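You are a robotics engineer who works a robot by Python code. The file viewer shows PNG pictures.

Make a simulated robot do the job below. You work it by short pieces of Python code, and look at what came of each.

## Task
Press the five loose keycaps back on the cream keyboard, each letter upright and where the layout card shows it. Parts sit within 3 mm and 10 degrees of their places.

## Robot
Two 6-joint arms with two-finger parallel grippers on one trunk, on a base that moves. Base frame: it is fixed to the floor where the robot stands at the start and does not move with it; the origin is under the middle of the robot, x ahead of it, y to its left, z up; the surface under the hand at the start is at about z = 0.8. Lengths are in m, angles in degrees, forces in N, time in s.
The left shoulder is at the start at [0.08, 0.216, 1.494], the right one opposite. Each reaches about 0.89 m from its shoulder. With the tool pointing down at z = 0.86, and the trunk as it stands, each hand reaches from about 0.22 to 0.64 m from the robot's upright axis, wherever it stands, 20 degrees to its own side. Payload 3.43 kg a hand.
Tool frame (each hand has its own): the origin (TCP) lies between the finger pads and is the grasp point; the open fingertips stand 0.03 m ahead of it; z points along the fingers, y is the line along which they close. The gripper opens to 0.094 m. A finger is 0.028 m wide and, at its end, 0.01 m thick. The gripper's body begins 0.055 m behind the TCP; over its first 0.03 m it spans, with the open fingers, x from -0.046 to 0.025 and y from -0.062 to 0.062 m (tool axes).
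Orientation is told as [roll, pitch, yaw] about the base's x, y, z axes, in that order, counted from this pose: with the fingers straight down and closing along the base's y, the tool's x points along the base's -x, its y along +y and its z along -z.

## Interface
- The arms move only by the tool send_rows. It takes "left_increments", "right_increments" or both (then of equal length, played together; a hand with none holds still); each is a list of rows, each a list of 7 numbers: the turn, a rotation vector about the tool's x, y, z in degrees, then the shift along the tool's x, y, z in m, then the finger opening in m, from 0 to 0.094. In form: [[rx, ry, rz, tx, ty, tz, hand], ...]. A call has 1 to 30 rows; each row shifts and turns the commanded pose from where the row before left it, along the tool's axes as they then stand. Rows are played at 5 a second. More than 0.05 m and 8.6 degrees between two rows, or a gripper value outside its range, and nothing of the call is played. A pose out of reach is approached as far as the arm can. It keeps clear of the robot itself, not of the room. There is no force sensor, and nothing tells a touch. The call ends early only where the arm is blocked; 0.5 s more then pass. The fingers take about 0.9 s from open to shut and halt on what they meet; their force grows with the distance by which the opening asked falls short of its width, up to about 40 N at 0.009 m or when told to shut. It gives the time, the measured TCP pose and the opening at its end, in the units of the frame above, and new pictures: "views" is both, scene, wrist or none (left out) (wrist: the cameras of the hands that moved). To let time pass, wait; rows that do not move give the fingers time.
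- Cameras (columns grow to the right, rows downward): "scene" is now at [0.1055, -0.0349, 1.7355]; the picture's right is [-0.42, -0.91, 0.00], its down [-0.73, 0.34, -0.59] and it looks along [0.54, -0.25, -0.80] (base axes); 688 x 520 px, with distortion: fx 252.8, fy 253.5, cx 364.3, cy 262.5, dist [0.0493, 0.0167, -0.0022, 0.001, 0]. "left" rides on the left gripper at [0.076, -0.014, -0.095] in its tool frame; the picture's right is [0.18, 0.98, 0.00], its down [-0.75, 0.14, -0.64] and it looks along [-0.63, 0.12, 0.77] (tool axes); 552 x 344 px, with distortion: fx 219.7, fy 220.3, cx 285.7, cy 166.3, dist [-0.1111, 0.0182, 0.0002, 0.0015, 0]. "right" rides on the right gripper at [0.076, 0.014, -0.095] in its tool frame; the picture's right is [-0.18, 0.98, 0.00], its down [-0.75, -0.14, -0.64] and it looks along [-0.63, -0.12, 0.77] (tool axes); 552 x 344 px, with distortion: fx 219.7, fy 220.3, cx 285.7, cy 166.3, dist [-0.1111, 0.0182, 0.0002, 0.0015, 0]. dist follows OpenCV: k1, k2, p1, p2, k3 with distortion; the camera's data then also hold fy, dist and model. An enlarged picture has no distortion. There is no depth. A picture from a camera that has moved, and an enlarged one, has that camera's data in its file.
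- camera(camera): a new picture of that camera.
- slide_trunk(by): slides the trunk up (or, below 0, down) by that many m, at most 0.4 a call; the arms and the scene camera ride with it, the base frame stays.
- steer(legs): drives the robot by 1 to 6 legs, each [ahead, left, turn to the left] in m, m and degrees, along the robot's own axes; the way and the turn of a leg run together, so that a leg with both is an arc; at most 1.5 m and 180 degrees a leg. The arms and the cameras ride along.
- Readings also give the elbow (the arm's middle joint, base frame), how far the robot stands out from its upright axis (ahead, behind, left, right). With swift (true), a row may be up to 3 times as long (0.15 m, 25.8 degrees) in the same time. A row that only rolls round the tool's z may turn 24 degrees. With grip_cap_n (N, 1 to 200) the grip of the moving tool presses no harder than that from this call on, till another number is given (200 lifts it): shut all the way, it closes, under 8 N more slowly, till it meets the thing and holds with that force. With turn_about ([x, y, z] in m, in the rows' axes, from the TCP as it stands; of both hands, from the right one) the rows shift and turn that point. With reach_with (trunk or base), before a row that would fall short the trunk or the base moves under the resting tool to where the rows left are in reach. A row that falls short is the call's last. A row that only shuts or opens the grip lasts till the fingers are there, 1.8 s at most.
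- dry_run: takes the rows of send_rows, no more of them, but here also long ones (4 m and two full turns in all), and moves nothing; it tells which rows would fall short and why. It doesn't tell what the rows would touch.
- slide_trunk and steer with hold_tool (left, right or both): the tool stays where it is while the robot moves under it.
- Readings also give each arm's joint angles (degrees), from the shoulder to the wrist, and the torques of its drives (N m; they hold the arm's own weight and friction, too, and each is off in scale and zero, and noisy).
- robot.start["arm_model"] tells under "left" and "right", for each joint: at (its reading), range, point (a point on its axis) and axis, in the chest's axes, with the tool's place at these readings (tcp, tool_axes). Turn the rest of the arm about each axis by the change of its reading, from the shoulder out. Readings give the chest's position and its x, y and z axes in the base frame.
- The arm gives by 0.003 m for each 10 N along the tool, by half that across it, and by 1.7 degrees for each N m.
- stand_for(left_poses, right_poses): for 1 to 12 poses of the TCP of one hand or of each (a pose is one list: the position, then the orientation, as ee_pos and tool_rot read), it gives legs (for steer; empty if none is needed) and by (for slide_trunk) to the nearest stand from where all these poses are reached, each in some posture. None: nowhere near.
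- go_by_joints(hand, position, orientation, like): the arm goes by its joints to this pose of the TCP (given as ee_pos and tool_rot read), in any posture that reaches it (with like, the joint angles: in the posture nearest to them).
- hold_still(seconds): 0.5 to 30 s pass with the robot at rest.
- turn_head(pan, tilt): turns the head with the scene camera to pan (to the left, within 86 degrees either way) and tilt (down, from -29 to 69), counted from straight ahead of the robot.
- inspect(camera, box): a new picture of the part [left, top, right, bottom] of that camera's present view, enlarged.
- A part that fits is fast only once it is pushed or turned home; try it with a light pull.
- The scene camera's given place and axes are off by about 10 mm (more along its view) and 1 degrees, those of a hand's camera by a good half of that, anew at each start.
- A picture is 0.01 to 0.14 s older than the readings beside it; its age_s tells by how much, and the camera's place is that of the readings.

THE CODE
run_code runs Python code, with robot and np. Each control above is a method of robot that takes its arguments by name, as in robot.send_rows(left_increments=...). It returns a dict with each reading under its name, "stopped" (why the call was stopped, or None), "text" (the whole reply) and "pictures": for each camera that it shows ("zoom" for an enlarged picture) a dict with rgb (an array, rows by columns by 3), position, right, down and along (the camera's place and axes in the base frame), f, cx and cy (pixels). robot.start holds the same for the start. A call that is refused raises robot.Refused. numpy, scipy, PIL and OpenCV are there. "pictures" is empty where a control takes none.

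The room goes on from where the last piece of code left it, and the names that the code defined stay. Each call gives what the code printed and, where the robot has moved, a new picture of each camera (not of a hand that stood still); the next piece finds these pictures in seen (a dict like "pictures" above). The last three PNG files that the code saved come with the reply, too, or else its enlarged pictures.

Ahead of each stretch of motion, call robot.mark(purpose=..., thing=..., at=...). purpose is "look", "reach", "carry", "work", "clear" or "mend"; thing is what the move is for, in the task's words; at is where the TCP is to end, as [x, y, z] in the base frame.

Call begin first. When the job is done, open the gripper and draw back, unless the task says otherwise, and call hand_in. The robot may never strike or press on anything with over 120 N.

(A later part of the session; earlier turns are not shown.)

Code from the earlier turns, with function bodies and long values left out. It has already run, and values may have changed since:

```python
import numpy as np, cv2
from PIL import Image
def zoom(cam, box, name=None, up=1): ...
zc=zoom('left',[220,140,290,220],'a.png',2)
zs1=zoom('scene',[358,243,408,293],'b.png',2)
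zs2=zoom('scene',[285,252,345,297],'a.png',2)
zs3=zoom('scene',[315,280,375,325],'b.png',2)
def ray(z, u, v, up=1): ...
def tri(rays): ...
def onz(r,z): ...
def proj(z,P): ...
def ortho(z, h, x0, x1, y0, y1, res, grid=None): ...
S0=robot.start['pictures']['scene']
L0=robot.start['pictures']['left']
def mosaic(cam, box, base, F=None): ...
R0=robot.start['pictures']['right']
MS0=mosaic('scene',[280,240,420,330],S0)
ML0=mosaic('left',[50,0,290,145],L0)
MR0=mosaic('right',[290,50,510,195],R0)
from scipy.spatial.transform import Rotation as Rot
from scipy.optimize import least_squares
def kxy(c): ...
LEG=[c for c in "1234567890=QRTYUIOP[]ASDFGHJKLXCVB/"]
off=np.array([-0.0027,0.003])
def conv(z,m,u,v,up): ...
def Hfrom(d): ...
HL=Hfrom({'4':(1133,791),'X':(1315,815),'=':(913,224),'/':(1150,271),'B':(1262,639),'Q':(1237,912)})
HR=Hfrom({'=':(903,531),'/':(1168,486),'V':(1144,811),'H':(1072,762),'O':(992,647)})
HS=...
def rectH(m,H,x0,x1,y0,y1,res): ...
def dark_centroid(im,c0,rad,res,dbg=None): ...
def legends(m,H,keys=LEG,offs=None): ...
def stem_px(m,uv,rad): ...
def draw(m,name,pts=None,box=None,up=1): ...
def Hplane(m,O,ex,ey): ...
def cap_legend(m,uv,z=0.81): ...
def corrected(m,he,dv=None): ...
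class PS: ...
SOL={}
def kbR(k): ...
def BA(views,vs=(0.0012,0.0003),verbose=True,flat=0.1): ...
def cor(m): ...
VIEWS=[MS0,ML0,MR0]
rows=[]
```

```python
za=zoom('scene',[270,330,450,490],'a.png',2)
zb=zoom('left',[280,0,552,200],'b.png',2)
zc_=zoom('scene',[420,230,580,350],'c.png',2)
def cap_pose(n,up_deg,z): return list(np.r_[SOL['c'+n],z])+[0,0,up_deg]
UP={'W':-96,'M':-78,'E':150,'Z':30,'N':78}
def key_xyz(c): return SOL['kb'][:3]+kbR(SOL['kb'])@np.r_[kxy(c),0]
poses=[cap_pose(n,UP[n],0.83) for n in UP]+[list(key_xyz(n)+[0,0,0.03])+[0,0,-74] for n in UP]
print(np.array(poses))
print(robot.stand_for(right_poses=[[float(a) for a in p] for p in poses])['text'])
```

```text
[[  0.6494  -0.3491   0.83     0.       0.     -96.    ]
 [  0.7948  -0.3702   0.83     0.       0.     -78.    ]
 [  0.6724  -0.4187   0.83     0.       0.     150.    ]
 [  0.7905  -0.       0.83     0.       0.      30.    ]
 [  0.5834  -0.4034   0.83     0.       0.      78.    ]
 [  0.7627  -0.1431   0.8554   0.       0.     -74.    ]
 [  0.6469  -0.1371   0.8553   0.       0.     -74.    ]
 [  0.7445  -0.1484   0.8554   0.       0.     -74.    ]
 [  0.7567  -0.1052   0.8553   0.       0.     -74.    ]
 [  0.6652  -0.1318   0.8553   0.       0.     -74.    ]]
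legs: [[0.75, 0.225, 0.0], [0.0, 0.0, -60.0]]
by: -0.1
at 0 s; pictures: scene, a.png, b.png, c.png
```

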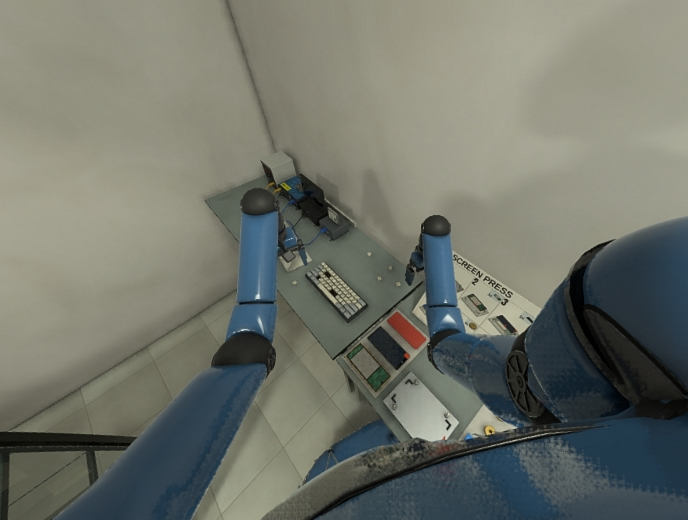

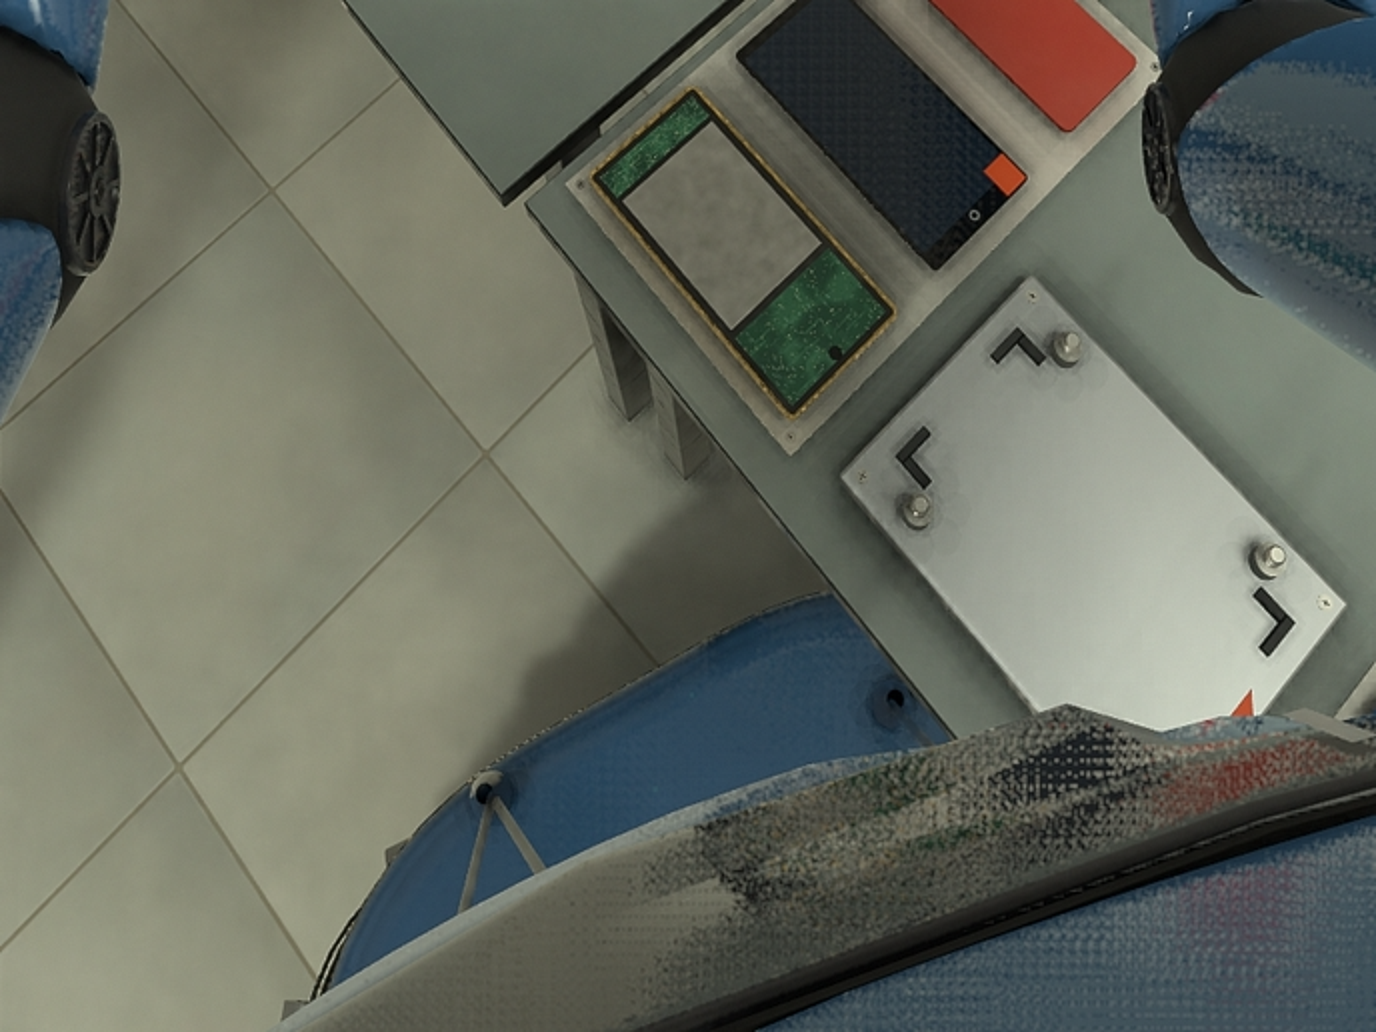

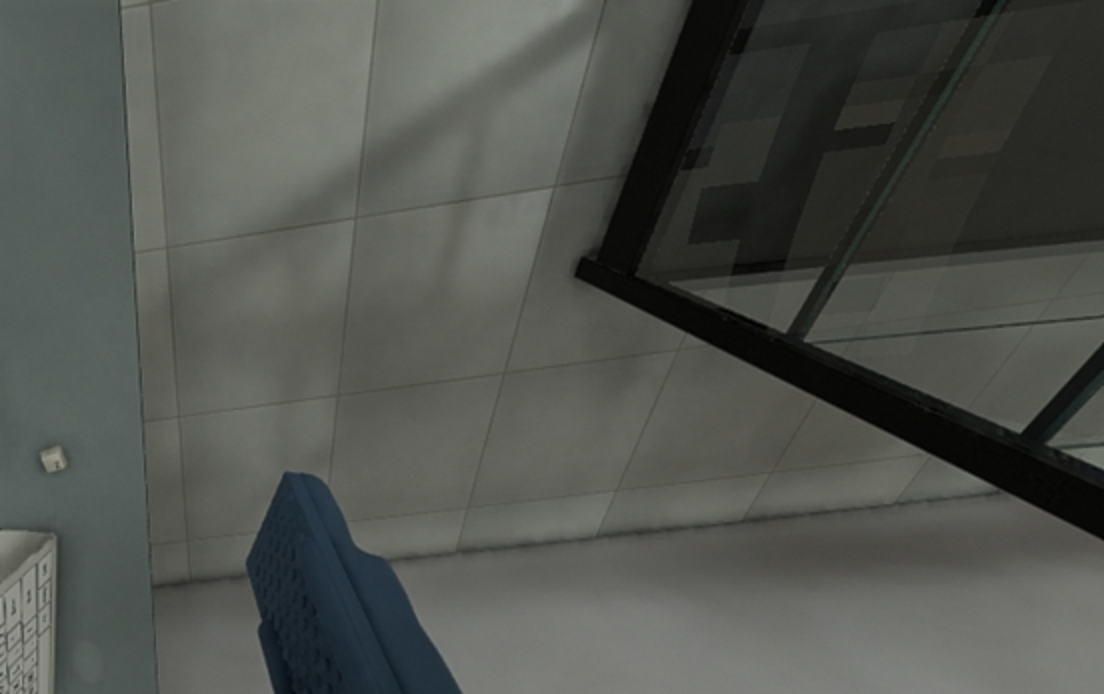

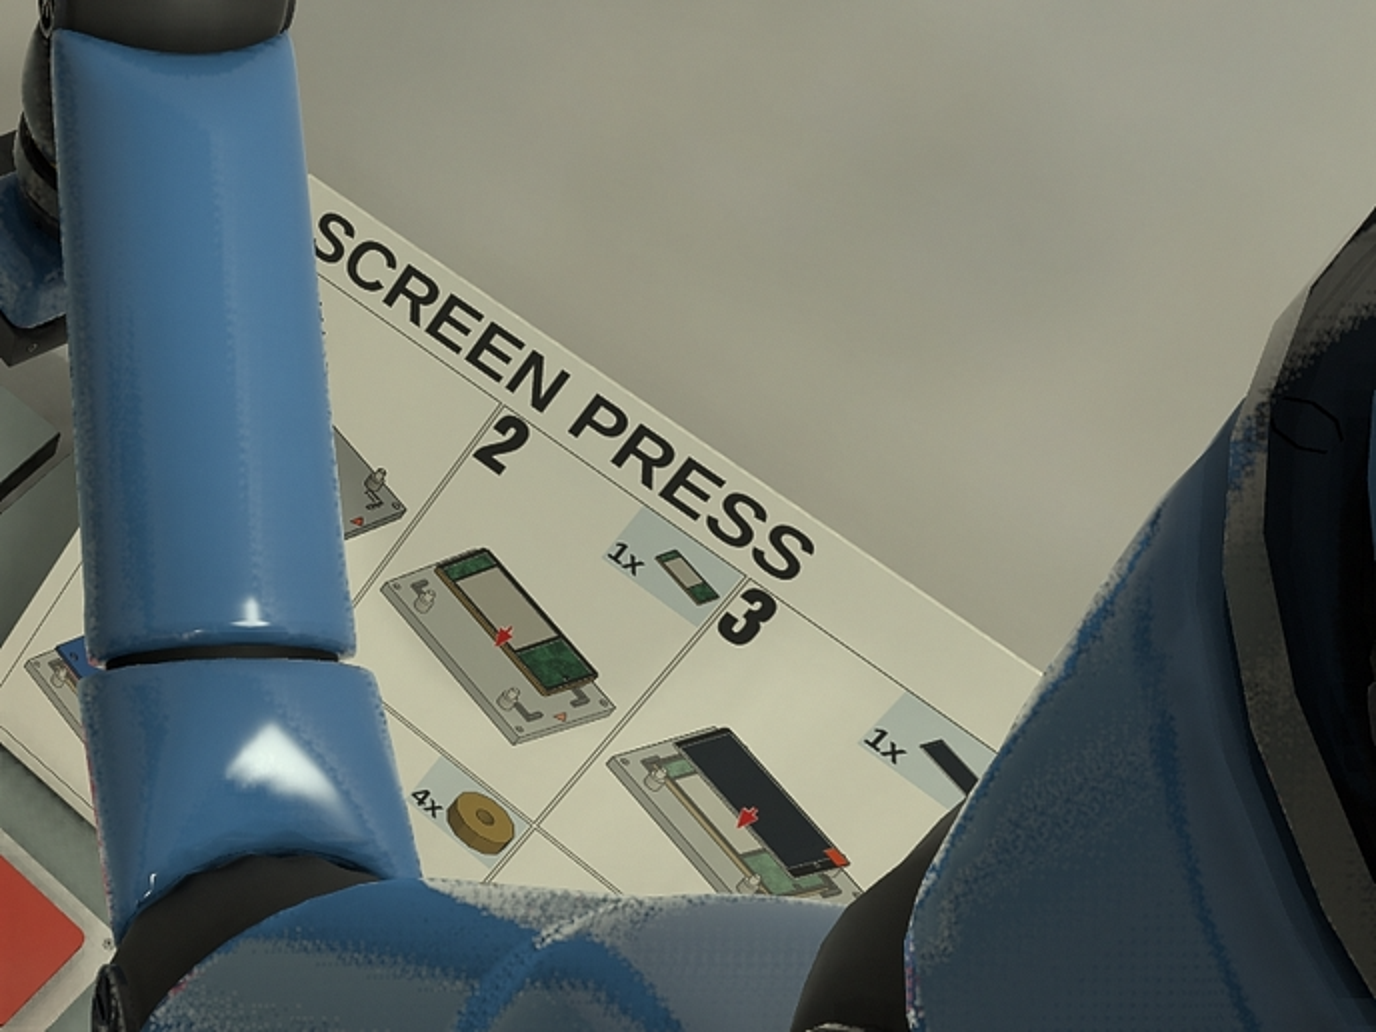

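```python
def corz(z,cam): 
    o=dict(z); o['cam']=cam; o['position']=np.array(z['position']); return corrected(o,SOL['he_'+cam])
A=corz(za,'scene');B=corz(zb,'left');C=corz(zc_,'scene')
print('legs',[onz(ray(A,*p,2),0) for p in [(628,420),(612,400),(652,403),(686,480),(668,460),(708,462)]])
print('table corner',onz(ray(A,505,195,2),0.795),onz(ray(A,345,0,2),0.795),onz(ray(A,527,207,2),0.795),onz(ray(A,950,738,2),0.795))
print('table edge',onz(ray(B,121,0,2),0.795),onz(ray(B,160,690,2),0.795))
for h in (0.1,0.25): print('base',h,[onz(ray(A,*p,2),h)[:2] for p in [(828,592),(740,620),(600,695),(480,770),(390,850),(315,990)]])
print('case',[onz(ray(B,*p,2),0) for p in [(575,276),(580,258),(598,255),(692,0)]])
print('wall',[onz(ray(B,*p,2),0) for p in [(160,586),(990,495)]])
# board's top corner from scene + right camera
Rr=corz(R0,'right')
print('board corner right ray',ray(Rr,97,246), 'top edge', ray(C,310,174,2),ray(C,1042,672,2))
p,d=ray(Rr,97,246); q,d1=ray(C,310,174,2); _,d2=ray(C,1042,672,2); nrm=np.cross(d1,d2); t=((q-p)@nrm)/(d@nrm); print(p+t*d)
print('card', [onz(ray(corz(zc,'left'),*p,2),0.797) for p in [(280,73),(693,93)]])
```

```text
legs [array([ 0.444, -0.071,  0.   ]), array([ 0.4656, -0.0644,  0.    ]), array([ 0.4474, -0.0965,  0.    ]), array([ 0.377 , -0.0981,  0.    ]), array([ 0.3985, -0.0903,  0.    ]), array([ 0.3815, -0.122 ,  0.    ])]
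table corner [ 0.4168 -0.0385  0.795 ] [0.5581 0.0043 0.795 ] [ 0.4059 -0.0467  0.795 ] [ 0.1094 -0.1315  0.795 ]
table edge [ 0.5138 -0.0068  0.795 ] [1.0497 0.1495 0.795 ]
base 0.1 [array([ 0.2381, -0.1643]), array([ 0.2516, -0.0914]), array([0.254 , 0.0302]), array([0.2496, 0.1329]), array([0.2327, 0.2119]), array([0.1789, 0.2877])]
base 0.25 [array([ 0.2261, -0.1523]), array([ 0.2383, -0.0861]), array([0.2405, 0.0243]), array([0.2365, 0.1176]), array([0.2212, 0.1893]), array([0.1724, 0.2582])]
case [array([0.6888, 0.9081, 0.    ]), array([0.6601, 0.8972, 0.    ]), array([0.6497, 0.9259, 0.    ]), array([0.3212, 0.831 , 0.    ])]
wall [array([1.5498, 0.3411, 0.    ]), array([0.9359, 2.1681, 0.    ])]
board corner right ray (array([ 0.4043, -0.4074,  1.1164]), array([ 0.5234, -0.774 , -0.3564])) top edge (array([ 0.1075, -0.0336,  1.7292]), array([ 0.4147, -0.5457, -0.7282])) (array([ 0.1075, -0.0336,  1.7292]), array([ 0.1094, -0.654 , -0.7486]))
[ 0.492  -0.5371  1.0567]
card [array([ 0.8768, -0.112 ,  0.797 ]), array([0.8621, 0.0084, 0.797 ])]
at 0 s; pictures: none, as the robot has not moved
```

```python
th=np.radians(16.5); tv=np.array([np.cos(th),np.sin(th)]); nv=np.array([-np.sin(th),np.cos(th)])
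Sc=corz(S0,'scene')
for px in [(275,150),(252,75),(229,2)]:
    p,d=ray(Sc,*px); s=(1.581-p[:2]@tv)/(d[:2]@tv); X=p+s*d; print('room corner',X,X[:2]@nv)
print('table back',[onz(ray(cor(ML0),*p),0.795)[:2]@nv for p in [(3,295),(300,685),(610,1085)]])
half=[(0.255,0),(0.255,0.13),(0.24,0.215),(0.19,0.295),(0.10,0.365)]+[(0.38*np.cos(a),0.38*np.sin(a)) for a in np.radians(np.arange(90,181,10))]
poly=np.array(half+[(x,-y) for x,y in half[::-1][1:-1]],np.float32)
legsP=np.array([[0.444,-0.071],[0.4656,-0.0644],[0.377,-0.098],[0.3985,-0.09],[0.3815,-0.122],[0.473,-0.09]])
caseP=np.array([[0.6888,0.9081]])+np.outer(np.linspace(0,1.2,40),-tv)+np.array([0.0,-0.0])
def twist(pose,leg,n=12):
    x,y,h=pose; out=[]
    for i in range(n):
        hm=h+np.radians(leg[2])/n/2
        x+=(leg[0]*np.cos(hm)-leg[1]*np.sin(hm))/n; y+=(leg[0]*np.sin(hm)+leg[1]*np.cos(hm))/n; h+=np.radians(leg[2])/n; out.append((x,y,h))
    return out
def leg_to(p0,p1):
    dh=p1[2]-p0[2]; d=np.array(p1[:2])-p0[:2]; hm=p0[2]+dh/2
    k=1 if abs(dh)<1e-6 else (dh/2)/np.sin(dh/2)
    return [k*(d[0]*np.cos(hm)+d[1]*np.sin(hm)),k*(-d[0]*np.sin(hm)+d[1]*np.cos(hm)),np.degrees(dh)]
def clear(pose):
    x,y,h=pose; Rz=np.array([[np.cos(h),-np.sin(h)],[np.sin(h),np.cos(h)]])
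    f=lambda P:min(-cv2.pointPolygonTest(poly,tuple(map(float,q)),True) for q in (P-[x,y])@Rz)
    rh=np.array([x,y])+Rz@[0.478,-0.414]; lh=np.array([x,y])+Rz@[0.6125,-0.007]
    return f(legsP),f(caseP),rh@tv,rh@nv,lh@tv,lh@nv
def TN(t,n,h): return (*(t*tv+n*nv),np.radians(h))
way=[(0.0019,-0.002,0),TN(0.30,0.20,-35),TN(0.81,0.04,-62)]
legs=[leg_to(way[i],way[i+1]) for i in range(2)]; print(np.array(legs),way)
p=way[0]
for lg in legs:
    for q in twist(p,lg,8): print(np.round([np.array(q[:2])@tv,np.array(q[:2])@nv,np.degrees(q[2])],2),np.round(clear(q),3))
    p=q
```

```text
room corner [ 1.7002 -0.1733  0.905 ] -0.6490674948500057
room corner [ 1.7019 -0.1791  1.2695] -0.6550910709467499
room corner [ 1.7031 -0.1829  1.4962] -0.6591209151597565
table back [np.float64(-0.6543554184008793), np.float64(-0.6555274642181522), np.float64(-0.6550679092089435)]
[[  0.1366   0.3402 -35.    ]
 [  0.3639   0.3983 -27.    ]] [(0.0019, -0.002, 0), (np.float64(0.23084285151967338), np.float64(0.27696855038481544), np.float64(-0.6108652381980153)), (np.float64(0.7652833714550795), np.float64(0.26840521860490507), np.float64(-1.0821041362364843))]
[ 0.03  0.03 -4.38] [ 0.111  0.263  0.33  -0.525  0.601 -0.192]
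[ 0.06  0.06 -8.75] [ 0.103  0.232  0.319 -0.514  0.614 -0.203]
[  0.1    0.09 -13.12] [ 0.096  0.201  0.309 -0.502  0.627 -0.214]
[  0.14   0.12 -17.5 ] [ 0.093  0.174  0.3   -0.489  0.639 -0.227]
[  0.17   0.15 -21.88] [ 0.092  0.15   0.292 -0.475  0.65  -0.24 ]
[  0.21   0.17 -26.25] [ 0.092  0.129  0.285 -0.461  0.66  -0.254]
[  0.26   0.19 -30.63] [ 0.093  0.11   0.279 -0.447  0.668 -0.268]
[  0.3   0.2 -35. ] [ 0.095  0.095  0.274 -0.432  0.676 -0.284]
[  0.37   0.19 -38.38] [ 0.075  0.103  0.304 -0.436  0.714 -0.312]
[  0.43   0.18 -41.75] [ 0.065  0.112  0.333 -0.441  0.75  -0.342]
[  0.5    0.17 -45.13] [ 0.049  0.127  0.363 -0.449  0.785 -0.374]
[  0.56   0.15 -48.5 ] [ 0.041  0.146  0.391 -0.458  0.817 -0.408]
[  0.63   0.13 -51.88] [ 0.035  0.167  0.42  -0.469  0.848 -0.444]
[  0.69   0.1  -55.25] [ 0.043  0.193  0.447 -0.481  0.876 -0.482]
[  0.75   0.07 -58.63] [ 0.059  0.224  0.474 -0.495  0.902 -0.521]
[  0.81   0.04 -62.  ] [ 0.077  0.255  0.5   -0.511  0.925 -0.562]
at 0 s; pictures: none, as the robot has not moved
```

```python
from scipy.spatial.transform import Slerp
RB=np.diag([-1.,1,-1])
def Rtool(rpy): return Rot.from_euler('xyz',rpy,degrees=True).as_matrix()@RB
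def rpy_of(R): return Rot.from_matrix(R@RB).as_euler('xyz',degrees=True)
ST=dict(robot.start)
def upd(r):
    for k,v in r.items():
        if k not in('pictures',): ST[k]=v
    return r
def pose(h): return np.array(ST[h+'_ee_pos'],float),Rtool(ST[h+'_tool_rot'])
def rows_from(p,R,seq):
    rows=[]
    for q,Q,o in seq:
        rows.append([float(a) for a in np.r_[np.degrees(Rot.from_matrix(R.T@Q).as_rotvec()),R.T@(q-p),o]]); p,R=q,Q
    return rows
def sm(s): return s*s*(3-2*s)
def line(p0,e0,p1,e1,o0,o1=None,n=None,vmax=0.04,wmax=8.0,lift=0.0):
    """eased path, orientation interpolated in roll/pitch/yaw"""
    p0,p1,e0,e1=[np.array(a,float) for a in (p0,p1,e0,e1)]; o1=o0 if o1 is None else o1
    if n is None: n=max(2,int(np.ceil(max(1.3*(np.linalg.norm(p1-p0)+2*lift)/vmax,1.3*np.linalg.norm(e1-e0)/wmax))))
    out=[]
    for i in range(1,n+1):
        u=i/n; s=0.5*u+0.5*sm(u)
        out.append((p0+(p1-p0)*s+[0,0,lift*np.sin(np.pi*s)],Rtool(e0+(e1-e0)*s),o1 if o1<o0 and False else o0+(o1-o0)*min(1,1.5*s)))
    return out
way=[(0.0019,-0.002,0),TN(0.43,0.195,-46),TN(0.82,0.05,-62)]
legs=[leg_to(way[i],way[i+1]) for i in range(2)]; print(np.array(legs),way[-1])
p=way[0]
for lg in legs:
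    for q in twist(p,lg,8): print(np.round([np.array(q[:2])@tv,np.array(q[:2])@nv,np.degrees(q[2])],2),np.round(clear(q),3))
    p=q
# where would the parked left camera see the stems?
x,y,h=way[-1]; Rz=Rot.from_euler('z',h).as_matrix()
pl,Rl=pose('left')
for pk,yw in [((0.33,0.2,1.21),-30),((0.33,0.2,1.21),-15),((0.33,0.16,1.21),-20)]:
    P=Rz@np.array(pk)+[x,y,-0.13]; R=Rz@Rtool([0,0,yw]); T=R@Rl.T
    cam=dict(L0); cam.update(position=P+T@(L0['position']-pl),right=T@L0['right'],down=T@L0['down'],along=T@L0['along'])
    print(pk,yw,np.round(proj(cam,[key_xyz(c) for c in 'WZM']+[[0.95,0.0,0.84]])).tolist())
```

```text
[[  0.2109   0.4367 -46.    ]
 [  0.2677   0.3203 -16.    ]] (np.float64(0.7720314153567222), np.float64(0.2808335694006262), np.float64(-1.0821041362364843))
[ 0.04  0.04 -5.75] [ 0.104  0.255  0.33  -0.524  0.608 -0.198]
[  0.09   0.08 -11.5 ] [ 0.09   0.217  0.319 -0.511  0.629 -0.215]
[  0.14   0.11 -17.25] [ 0.081  0.184  0.309 -0.498  0.647 -0.234]
[  0.2    0.14 -23.  ] [ 0.075  0.156  0.301 -0.484  0.664 -0.255]
[  0.25   0.16 -28.75] [ 0.072  0.134  0.294 -0.468  0.678 -0.277]
[  0.31   0.18 -34.5 ] [ 0.07   0.116  0.289 -0.453  0.69  -0.301]
[  0.37   0.19 -40.25] [ 0.074  0.106  0.286 -0.437  0.7   -0.326]
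[  0.43   0.2  -46.  ] [ 0.083  0.101  0.284 -0.42   0.707 -0.351]
[  0.48   0.18 -48.  ] [ 0.07   0.113  0.313 -0.427  0.738 -0.373]
[  0.53   0.17 -50.  ] [ 0.057  0.127  0.342 -0.434  0.769 -0.395]
[  0.58   0.15 -52.  ] [ 0.052  0.142  0.371 -0.443  0.799 -0.419]
[  0.63   0.14 -54.  ] [ 0.049  0.159  0.4   -0.453  0.828 -0.443]
[  0.68   0.12 -56.  ] [ 0.049  0.178  0.428 -0.463  0.856 -0.469]
[  0.73   0.1  -58.  ] [ 0.062  0.2    0.456 -0.475  0.884 -0.496]
[  0.77   0.07 -60.  ] [ 0.076  0.222  0.483 -0.487  0.91  -0.523]
[  0.82   0.05 -62.  ] [ 0.091  0.246  0.51  -0.501  0.935 -0.552]
(0.33, 0.2, 1.21) -30 [[110.0, 151.0], [101.0, 135.0], [60.0, 142.0], [185.0, 98.0]]
(0.33, 0.2, 1.21) -15 [[71.0, 107.0], [64.0, 87.0], [6.0, 82.0], [172.0, 71.0]]
(0.33, 0.16, 1.21) -20 [[99.0, 119.0], [93.0, 100.0], [40.0, 101.0], [199.0, 75.0]]
at 0 s; pictures: none, as the robot has not moved
```

```python
pl,Rl=pose('left'); tgt=[0.33,0.18,1.21]
rows=rows_from(pl,Rl,line(pl,ST['left_tool_rot'],tgt,[0,0,-17],0.094,vmax=0.045))
d=robot.dry_run(left_increments=rows); print(len(rows),d['text'])
```

```text
10 left hand would fall short: row 1, 2, 3, 4, 5, 6, 7, 8, 9, 10 (row 1: joint 5 at its end (1 is at the shoulder); short by 0.022 m and 1.0 degrees; no clear posture reaches the last pose from here; with reach_with the robot looks for a place from which the rows are in reach)
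at 0 s; pictures: scene
```

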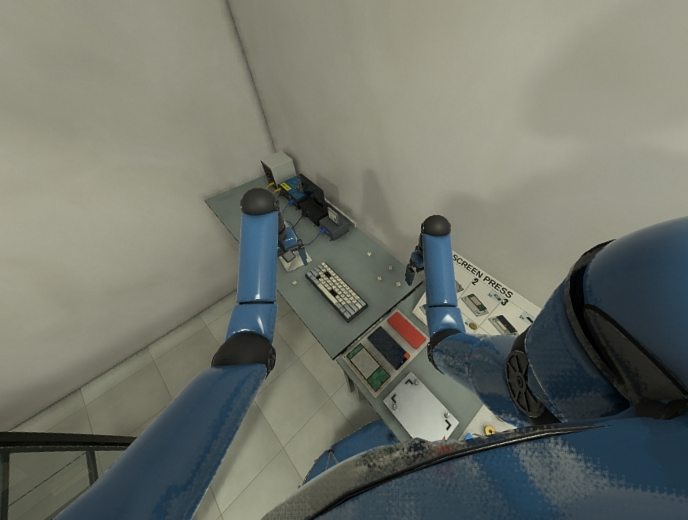

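```python
AM=robot.start['arm_model']
def fk(h,q):
    m=AM[h]; R=np.eye(3); t=np.zeros(3); pts=[]
    for i in range(7):
        a=np.array(m['axis'][i]); p=np.array(m['point'][i]); pts.append(R@p+t)
        if np.linalg.norm(a)<0.5: continue
        Ri=Rot.from_rotvec(a/np.linalg.norm(a)*np.radians(q[i]-m['at'][i])).as_matrix()
        t=R@(p-Ri@p)+t; R=R@Ri
    return R@np.array(m['tcp'])+t, R@np.array(m['tool_axes']).T, np.array(pts)
def ik(h,p,R,chest,Rc,q0=None):
    pc=Rc.T@(np.array(p)-chest); Rr=Rc.T@R; idx=[0,1,3,4,5,6]
    sg=1 if h=='left' else -1
    az=np.degrees(np.arctan2(pc[1]-sg*0.2157,pc[0]-0.08)); yw=rpy_of(Rr)[2]
    q0=np.array([sg*az,10,0,85,0,-95,sg*((yw-az+180)%360-180)]) if q0 is None else np.array(q0,float)
    def f(x):
        q=np.zeros(7);q[idx]=x; a,b,_=fk(h,q); return np.r_[(a-pc)*100,Rot.from_matrix(b.T@Rr).as_rotvec()*20]
    r=least_squares(f,q0[idx]); q=np.zeros(7);q[idx]=r.x
    return q,np.linalg.norm(r.fun),fk(h,q)[2]@Rc.T+chest
x,y,h=way[-1]; Rz=Rot.from_euler('z',h).as_matrix()
PY={'W':-96,'M':-78,'E':-120,'Z':30,'N':-12}; QY={'W':-74,'M':-74,'E':16,'Z':-74,'N':-164}
for drop in (0.07,0.10,0.13):
    ch=np.array([x,y,1.4926-drop]); print('drop',drop)
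    for n in 'WMEZN':
        a=ik('right',np.r_[SOL['c'+n],0.83],Rtool([0,0,PY[n]]),ch,Rz); a2=ik('right',np.r_[SOL['c'+n],0.90],Rtool([0,0,PY[n]]),ch,Rz)
        b=ik('right',key_xyz(n)+[0,0,0.09],Rtool([0,0,QY[n]]),ch,Rz)
        print(n,np.round(a[0]),round(a[1],2),'| up j6',round(a2[0][5]),'| key',np.round(b[0]),round(b[1],2),'elbow z %.2f'%b[2][3][2])
ch=np.array([0.0,0,1.4926])
for pk in [(0.42,0.2,1.03),(0.45,0.2,1.06),(0.40,0.25,1.0),(0.5,0.22,1.08)]:
    for e in ([0,0,-15],[0,-20,-15]):
        print(pk,e,np.round(ik('left',pk,Rtool(e),ch,np.eye(3))[0]))
```

```text
drop 0.07
W [ 24.  17.   0.  70.   0. -87.  10.] 0.0 | up j6 -100 | key [  -2.  -10.    0.  117.    0. -108.   14.] 0.0 elbow z 1.06
M [  8.  28.   0.  53.   0. -81.   8.] 0.0 | up j6 -95 | key [  22.  -16.    0.  123.    0. -107.  -10.] 0.0 elbow z 1.06
E [ 22.  33.   0.  45.   0. -78.  36.] 0.0 | up j6 -93 | key [   2.  -10.    0.  118.    0. -108.  -80.] 0.0 elbow z 1.06
Z [-29. -24.   0. 113.   0. -89. -63.] 0.0 | up j6 -102 | key [  -5.  -15.    0.  122.    0. -107.   17.] 0.0 elbow z 1.06
N [ 32.  29.   0.  52.  -0. -81. -82.] 0.0 | up j6 -95 | key [  17.  -17.    0.  123.    0. -107.   85.] 0.0 elbow z 1.07
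drop 0.1
W [ 24.  17.   0.  76.   0. -93.  10.] 0.0 | up j6 -105 | key [  -2.   -8.    0.  122.    0. -113.   14.] 0.0 elbow z 1.03
M [  8.  27.   0.  61.   0. -88.   8.] 0.0 | up j6 -101 | key [  22.  -15.    0.  128.    0. -112.  -10.] 0.0 elbow z 1.03
E [ 22.  31.   0.  54.   0. -85.  36.] 0.0 | up j6 -98 | key [   2.   -9.    0.  122.    0. -113.  -80.] 0.0 elbow z 1.03
Z [-29. -24.   0. 119.   0. -94. -63.] 0.0 | up j6 -107 | key [  -5.  -14.    0.  127.    0. -113.   17.] 0.0 elbow z 1.03
N [ 32.  27.   0.  60.  -0. -87. -82.] 0.0 | up j6 -100 | key [  17.  -16.    0.  128.    0. -112.   85.] 0.0 elbow z 1.03
drop 0.13
W [ 24.  17.   0.  81.   0. -98.  10.] 0.0 | up j6 -110 | key [  -2.   -7.    0.  126.    0. -119.   14.] 0.0 elbow z 1.00
M [  8.  26.   0.  68.   0. -93.   8.] 0.0 | up j6 -106 | key [  22.  -14.    0.  132.    0. -118.  -10.] 0.0 elbow z 1.00
E [ 22.  30.   0.  61.   0. -91.  36.] 0.0 | up j6 -103 | key [   2.   -7.    0.  126.    0. -119.  -80.] 0.0 elbow z 1.00
Z [ -29.  -24.    0.  124.    0. -100.  -63.] 0.0 | up j6 -113 | key [  -5.  -12.    0.  131.    0. -119.   17.] 0.0 elbow z 1.00
N [ 32.  27.   0.  67.  -0. -93. -82.] 0.0 | up j6 -105 | key [  17.  -14.    0.  132.    0. -118.   85.] 0.0 elbow z 1.00
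(0.42, 0.2, 1.03) [0, 0, -15] [  -3.    0.    0.  115.   -0. -116.  -12.]
(0.42, 0.2, 1.03) [0, -20, -15] [  0. -11.   0. 125.   5. -94. -14.]
(0.45, 0.2, 1.06) [0, 0, -15] [  -2.    6.    0.  114.   -0. -120.  -13.]
(0.45, 0.2, 1.06) [0, -20, -15] [   0.   -5.    0.  124.    5. -100.  -14.]
(0.4, 0.25, 1.0) [0, 0, -15] [   6.   -4.    0.  114.   -0. -110.  -21.]
(0.4, 0.25, 1.0) [0, -20, -15] [ 12. -15.   0. 122.   9. -89. -25.]
(0.5, 0.22, 1.08) [0, 0, -15] [   1.   15.    0.  106.   -0. -121.  -16.]
(0.5, 0.22, 1.08) [0, -20, -15] [   4.    4.    0.  118.    6. -103.  -16.]
at 0 s; pictures: none, as the robot has not moved
```

```python
Lc=corz(zc,'left'); a=onz(ray(Lc,280,73,2),0.797); b=onz(ray(Lc,693,93,2),0.797); nn=np.cross(a-b,[0,0,1])
p,d=ray(Lc,325,427,2); ctop=p+d*((a-p)@nn)/(d@nn); print('card top',ctop,ctop[:2]@tv,ctop[:2]@nv)
for pk,e in [((0.38,0.16,1.11),[0,-28,-45]),((0.40,0.18,1.11),[0,-28,-35]),((0.40,0.18,1.10),[0,-30,-55])]:
    P=Rz@np.array(pk)+[x,y,-0.07]; R=Rz@Rtool(e); T=R@Rl.T
    cam=dict(L0); cam.update(position=P+T@(L0['position']-pl),right=T@L0['right'],down=T@L0['down'],along=T@L0['along'])
    print(pk,e,np.round(ik('left',pk,Rtool(e),np.array([0,0,1.4926]),np.eye(3))[0]),'cam t,n,z',np.round([cam['position'][:2]@tv,cam['position'][:2]@nv,cam['position'][2]],2),np.round(proj(cam,[key_xyz(c) for c in 'WZM']+[[0.95,0.0,0.84]])).tolist())
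    rows=rows_from(pl,Rl,line(pl,ST['left_tool_rot'],pk,e,0.094,vmax=0.045))
    print(len(rows),robot.dry_run(left_increments=rows)['text'])
```

```text
card top [ 0.8719 -0.0716  0.9392] 0.8156738855773715 -0.31626906072134064
(0.38, 0.16, 1.11) [0, -28, -45] [   3.  -13.    0.  139.   21. -106.  -38.] cam t,n,z [ 1.1  -0.19  1.09] [[141.0, 92.0], [125.0, 79.0], [96.0, 94.0], [185.0, 12.0]]
9 left hand would fall short: row 1, 2, 3, 4, 5, 6, 7, 8, 9 (row 1: joint 5 at its end (1 is at the shoulder); short by 0.019 m and 3.0 degrees; another posture of the arm reaches the last pose; with reach_with the robot looks for a place from which the rows are in reach)
(0.4, 0.18, 1.11) [0, -28, -35] [   5.  -11.    0.  138.   18. -104.  -32.] cam t,n,z [ 1.11 -0.2   1.09] [[93.0, 67.0], [74.0, 50.0], [37.0, 63.0], [147.0, -17.0]]
9 left hand would fall short: row 1, 2, 3, 4, 5, 6, 7, 8, 9 (row 1: joint 5 at its end (1 is at the shoulder); short by 0.018 m and 3.0 degrees; another posture of the arm reaches the last pose; with reach_with the robot looks for a place from which the rows are in reach)
(0.4, 0.18, 1.1) [0, -30, -55] [  10.   -9.    0.  133.   29. -109.  -52.] cam t,n,z [ 1.14 -0.21  1.07] [[158.0, 106.0], [142.0, 95.0], [122.0, 111.0], [175.0, 29.0]]
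11 left hand would fall short: row 1, 2, 3, 4, 5, 6, 7 (row 1: joint 5 at its end (1 is at the shoulder); short by 0.013 m and 3.0 degrees; another posture of the arm reaches the last pose; with reach_with the robot looks for a place from which the rows are in reach)
at 0 s; pictures: scene
```

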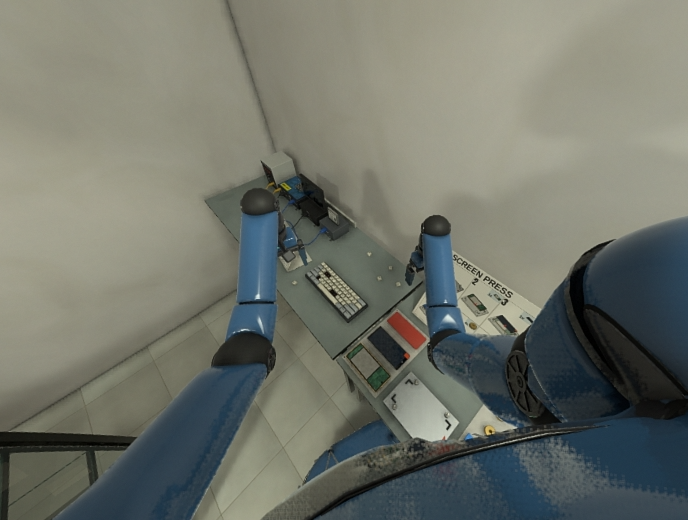

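```python
def chest(): return np.array(ST['chest position'],float),np.array(ST['chest axes'],float).T
def jpath(h,p1,R1,o,n):
    ch,Rc=chest(); q0=np.array(ST[h+'_joint angles'],float); q1,err,_=ik(h,p1,R1,ch,Rc)
    p0,R0_=pose(h); a,b,_=fk(h,q0); dp=p0-(ch+Rc@a); out=[]
    for i in range(1,n+1):
        u=i/n; s=0.5*u+0.5*sm(u); a,b,_=fk(h,q0+(q1-q0)*s); out.append((ch+Rc@a+dp*(1-s),Rc@b,o))
    out[-1]=(np.array(p1,float),R1,o)
    return out,q1
pk,e=(0.38,0.12,1.12),[0,-30,-32]
P=Rz@np.array(pk)+[x,y,-0.07]; R=Rz@Rtool(e); T=R@Rl.T
cam=dict(L0); cam.update(position=P+T@(L0['position']-pl),right=T@L0['right'],down=T@L0['down'],along=T@L0['along'])
print('cam t,n,z',np.round([cam['position'][:2]@tv,cam['position'][:2]@nv,cam['position'][2]],2),np.round(proj(cam,[key_xyz(c) for c in 'WZM']+[[0.95,0.0,0.84]])).tolist())
seq,q1=jpath('left',pk,Rtool(e),0.094,9); print(q1)
rows=rows_from(pl,Rl,seq); print(np.round(rows,3))
print(robot.dry_run(left_increments=rows)['text'])
```

```text
cam t,n,z [ 1.04 -0.19  1.09] [[113.0, 45.0], [95.0, 25.0], [48.0, 38.0], [200.0, -46.0]]
[-11.1552 -14.7371   0.     142.3917  10.3783 -99.1591 -16.5815]
[[ 1.385 -1.692  2.329  0.009  0.01   0.015  0.094]
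 [ 1.739 -2.503  3.248  0.017  0.015  0.017  0.094]
 [ 1.787 -3.203  3.906  0.026  0.016  0.014  0.094]
 [ 1.562 -3.728  4.308  0.033  0.015  0.007  0.094]
 [ 1.145 -4.011  4.456  0.038  0.01  -0.003  0.094]
 [ 0.646 -4.001  4.347  0.038  0.004 -0.014  0.094]
 [ 0.186 -3.681  3.974  0.032 -0.002 -0.021  0.094]
 [-0.136 -3.066  3.327  0.024 -0.005 -0.024  0.094]
 [-0.259 -2.185  2.398  0.014 -0.005 -0.02   0.094]]
every row is in reach
at 0 s; pictures: scene
```

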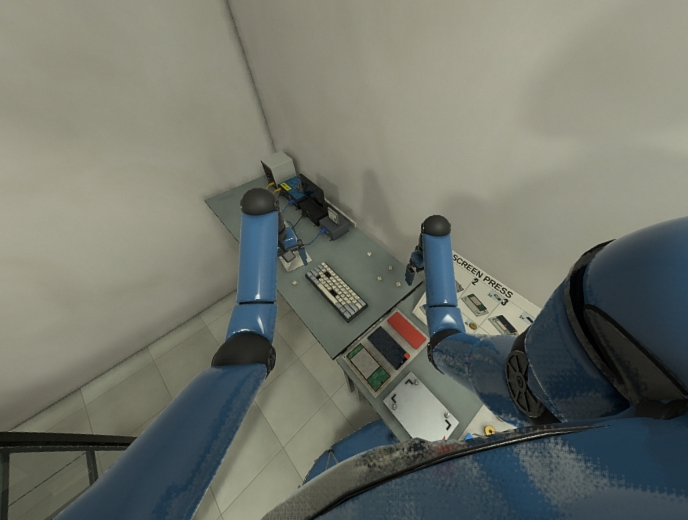

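```python
FR0=mosaic('right',[170,85,430,225],R0); FR0['tool']=pose('right'); FR0['open']=ST['right_opening']
MR0['tool']=pose('right'); ML0['tool']=pose('left')
Image.fromarray(FR0['rgb']).save('a.png')
robot.mark(purpose='clear',thing='left hand, out of the way of the wall and the keyboard',at=list(pk))
r=upd(robot.send_rows(left_increments=rows,views='both')); print(r['text'])
```

```text
clock: 2.3
left_ee_pos: [0.3795, 0.1186, 1.1209]
left_tool_rot: [0.2, -30.2, -32.2]
left_opening: 0.0943
left_joint angles: [-11.3, -15.2, 0.0, 142.6, 10.2, -98.7, -16.7]
left_joint torques: [-0.38, 2.71, -0.45, 7.65, 0.11, 0.46, 0.02]
left_elbow: [0.0219, 0.2253, 1.1347]
right_ee_pos: [0.4784, -0.4141, 1.0242]
right_tool_rot: [0.1, 0.0, 0.1]
right_opening: 0.0942
right_joint angles: [26.5, 16.0, 0.0, 93.9, 0.0, -109.9, -26.5]
right_joint torques: [-0.05, 15.95, 0.14, 6.53, 0.01, 0.01, -0.13]
right_elbow: [0.2031, -0.2759, 1.1542]
left joints allow a turn about the tool's z of: [150.0, -180.0]
trunk travel left (down, up): [-0.826, 0.014]
robot x, y, heading: [0.0019, -0.002, 0.0]
stands out: [0.53, 0.375, 0.379, 0.477]
chest position: [-0.0013, -0.0015, 1.4937]
chest axes: [[1.0, -0.0001, 0.0005], [0.0001, 1.0, 0.0], [-0.0005, 0.0, 1.0]]
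head pan, tilt: [-24.9, 53.5]
at 2 s; pictures: scene, left, a.png
```

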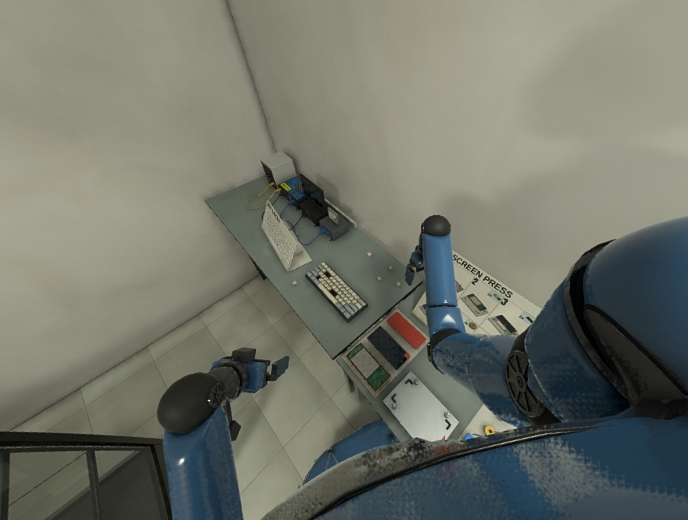

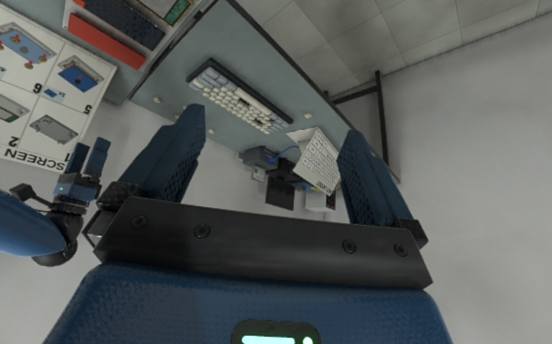

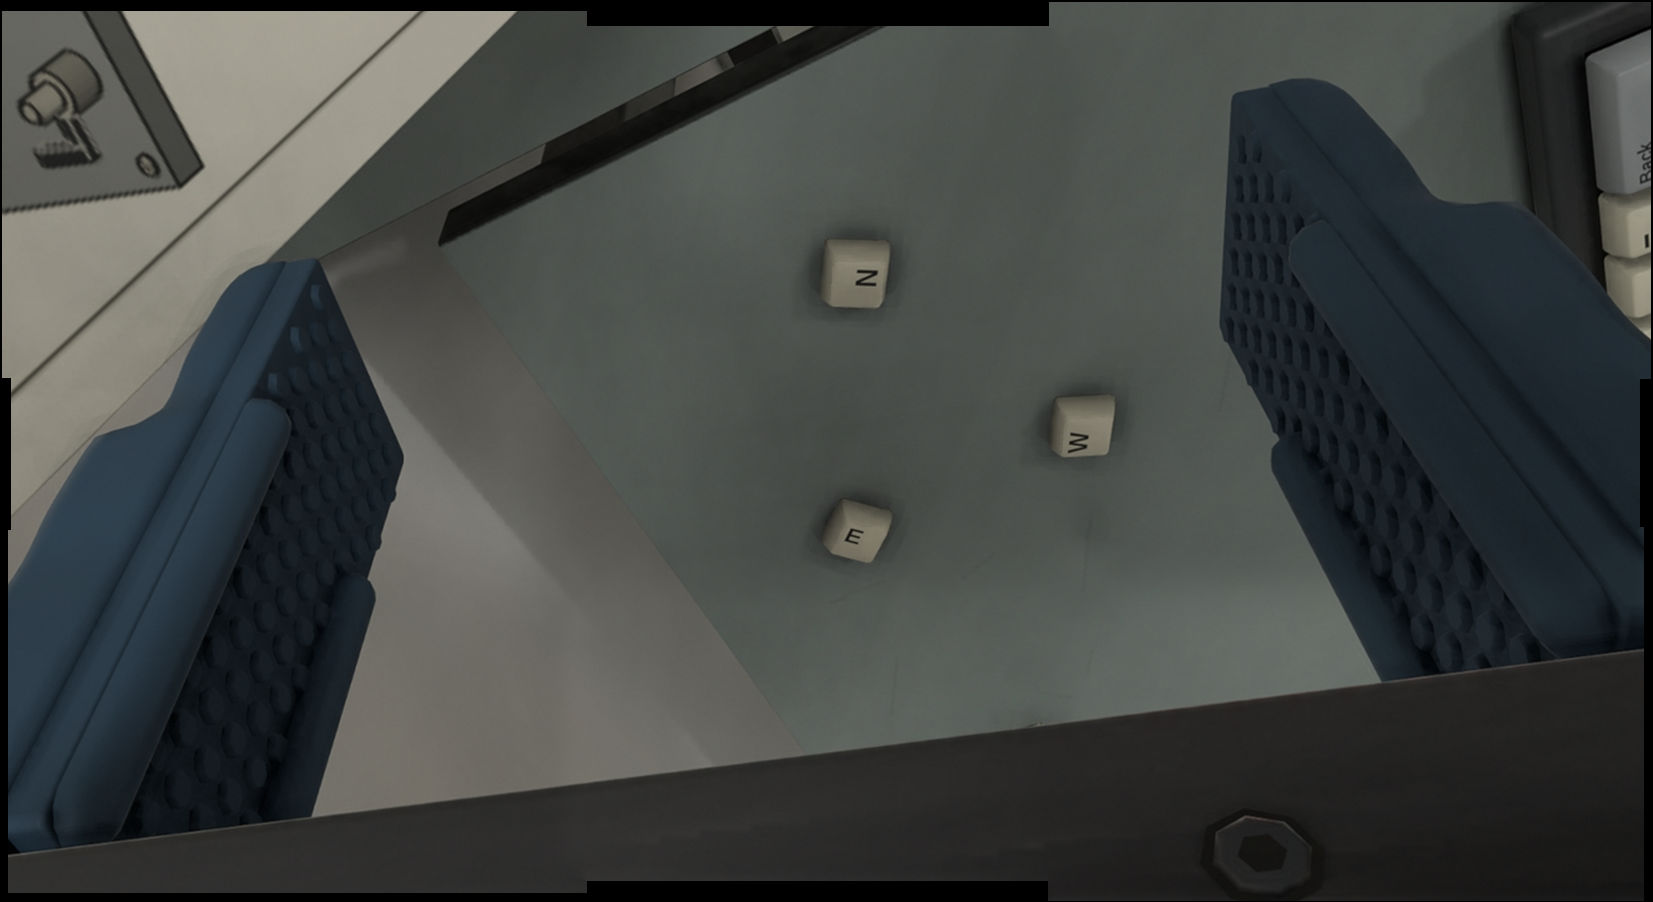

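```python
L1=seen['left']
ML1=mosaic('left',[185,55,345,200],L1); ML1['tool']=pose('left')
Image.fromarray(ML1['rgb']).save('a.png')
zg=zoom('scene',[210,335,300,410],'b.png',2)
zg2=zoom('left',[0,130,130,270],'c.png',2)
```

```text
at 2 s; pictures: a.png, b.png, c.png
```

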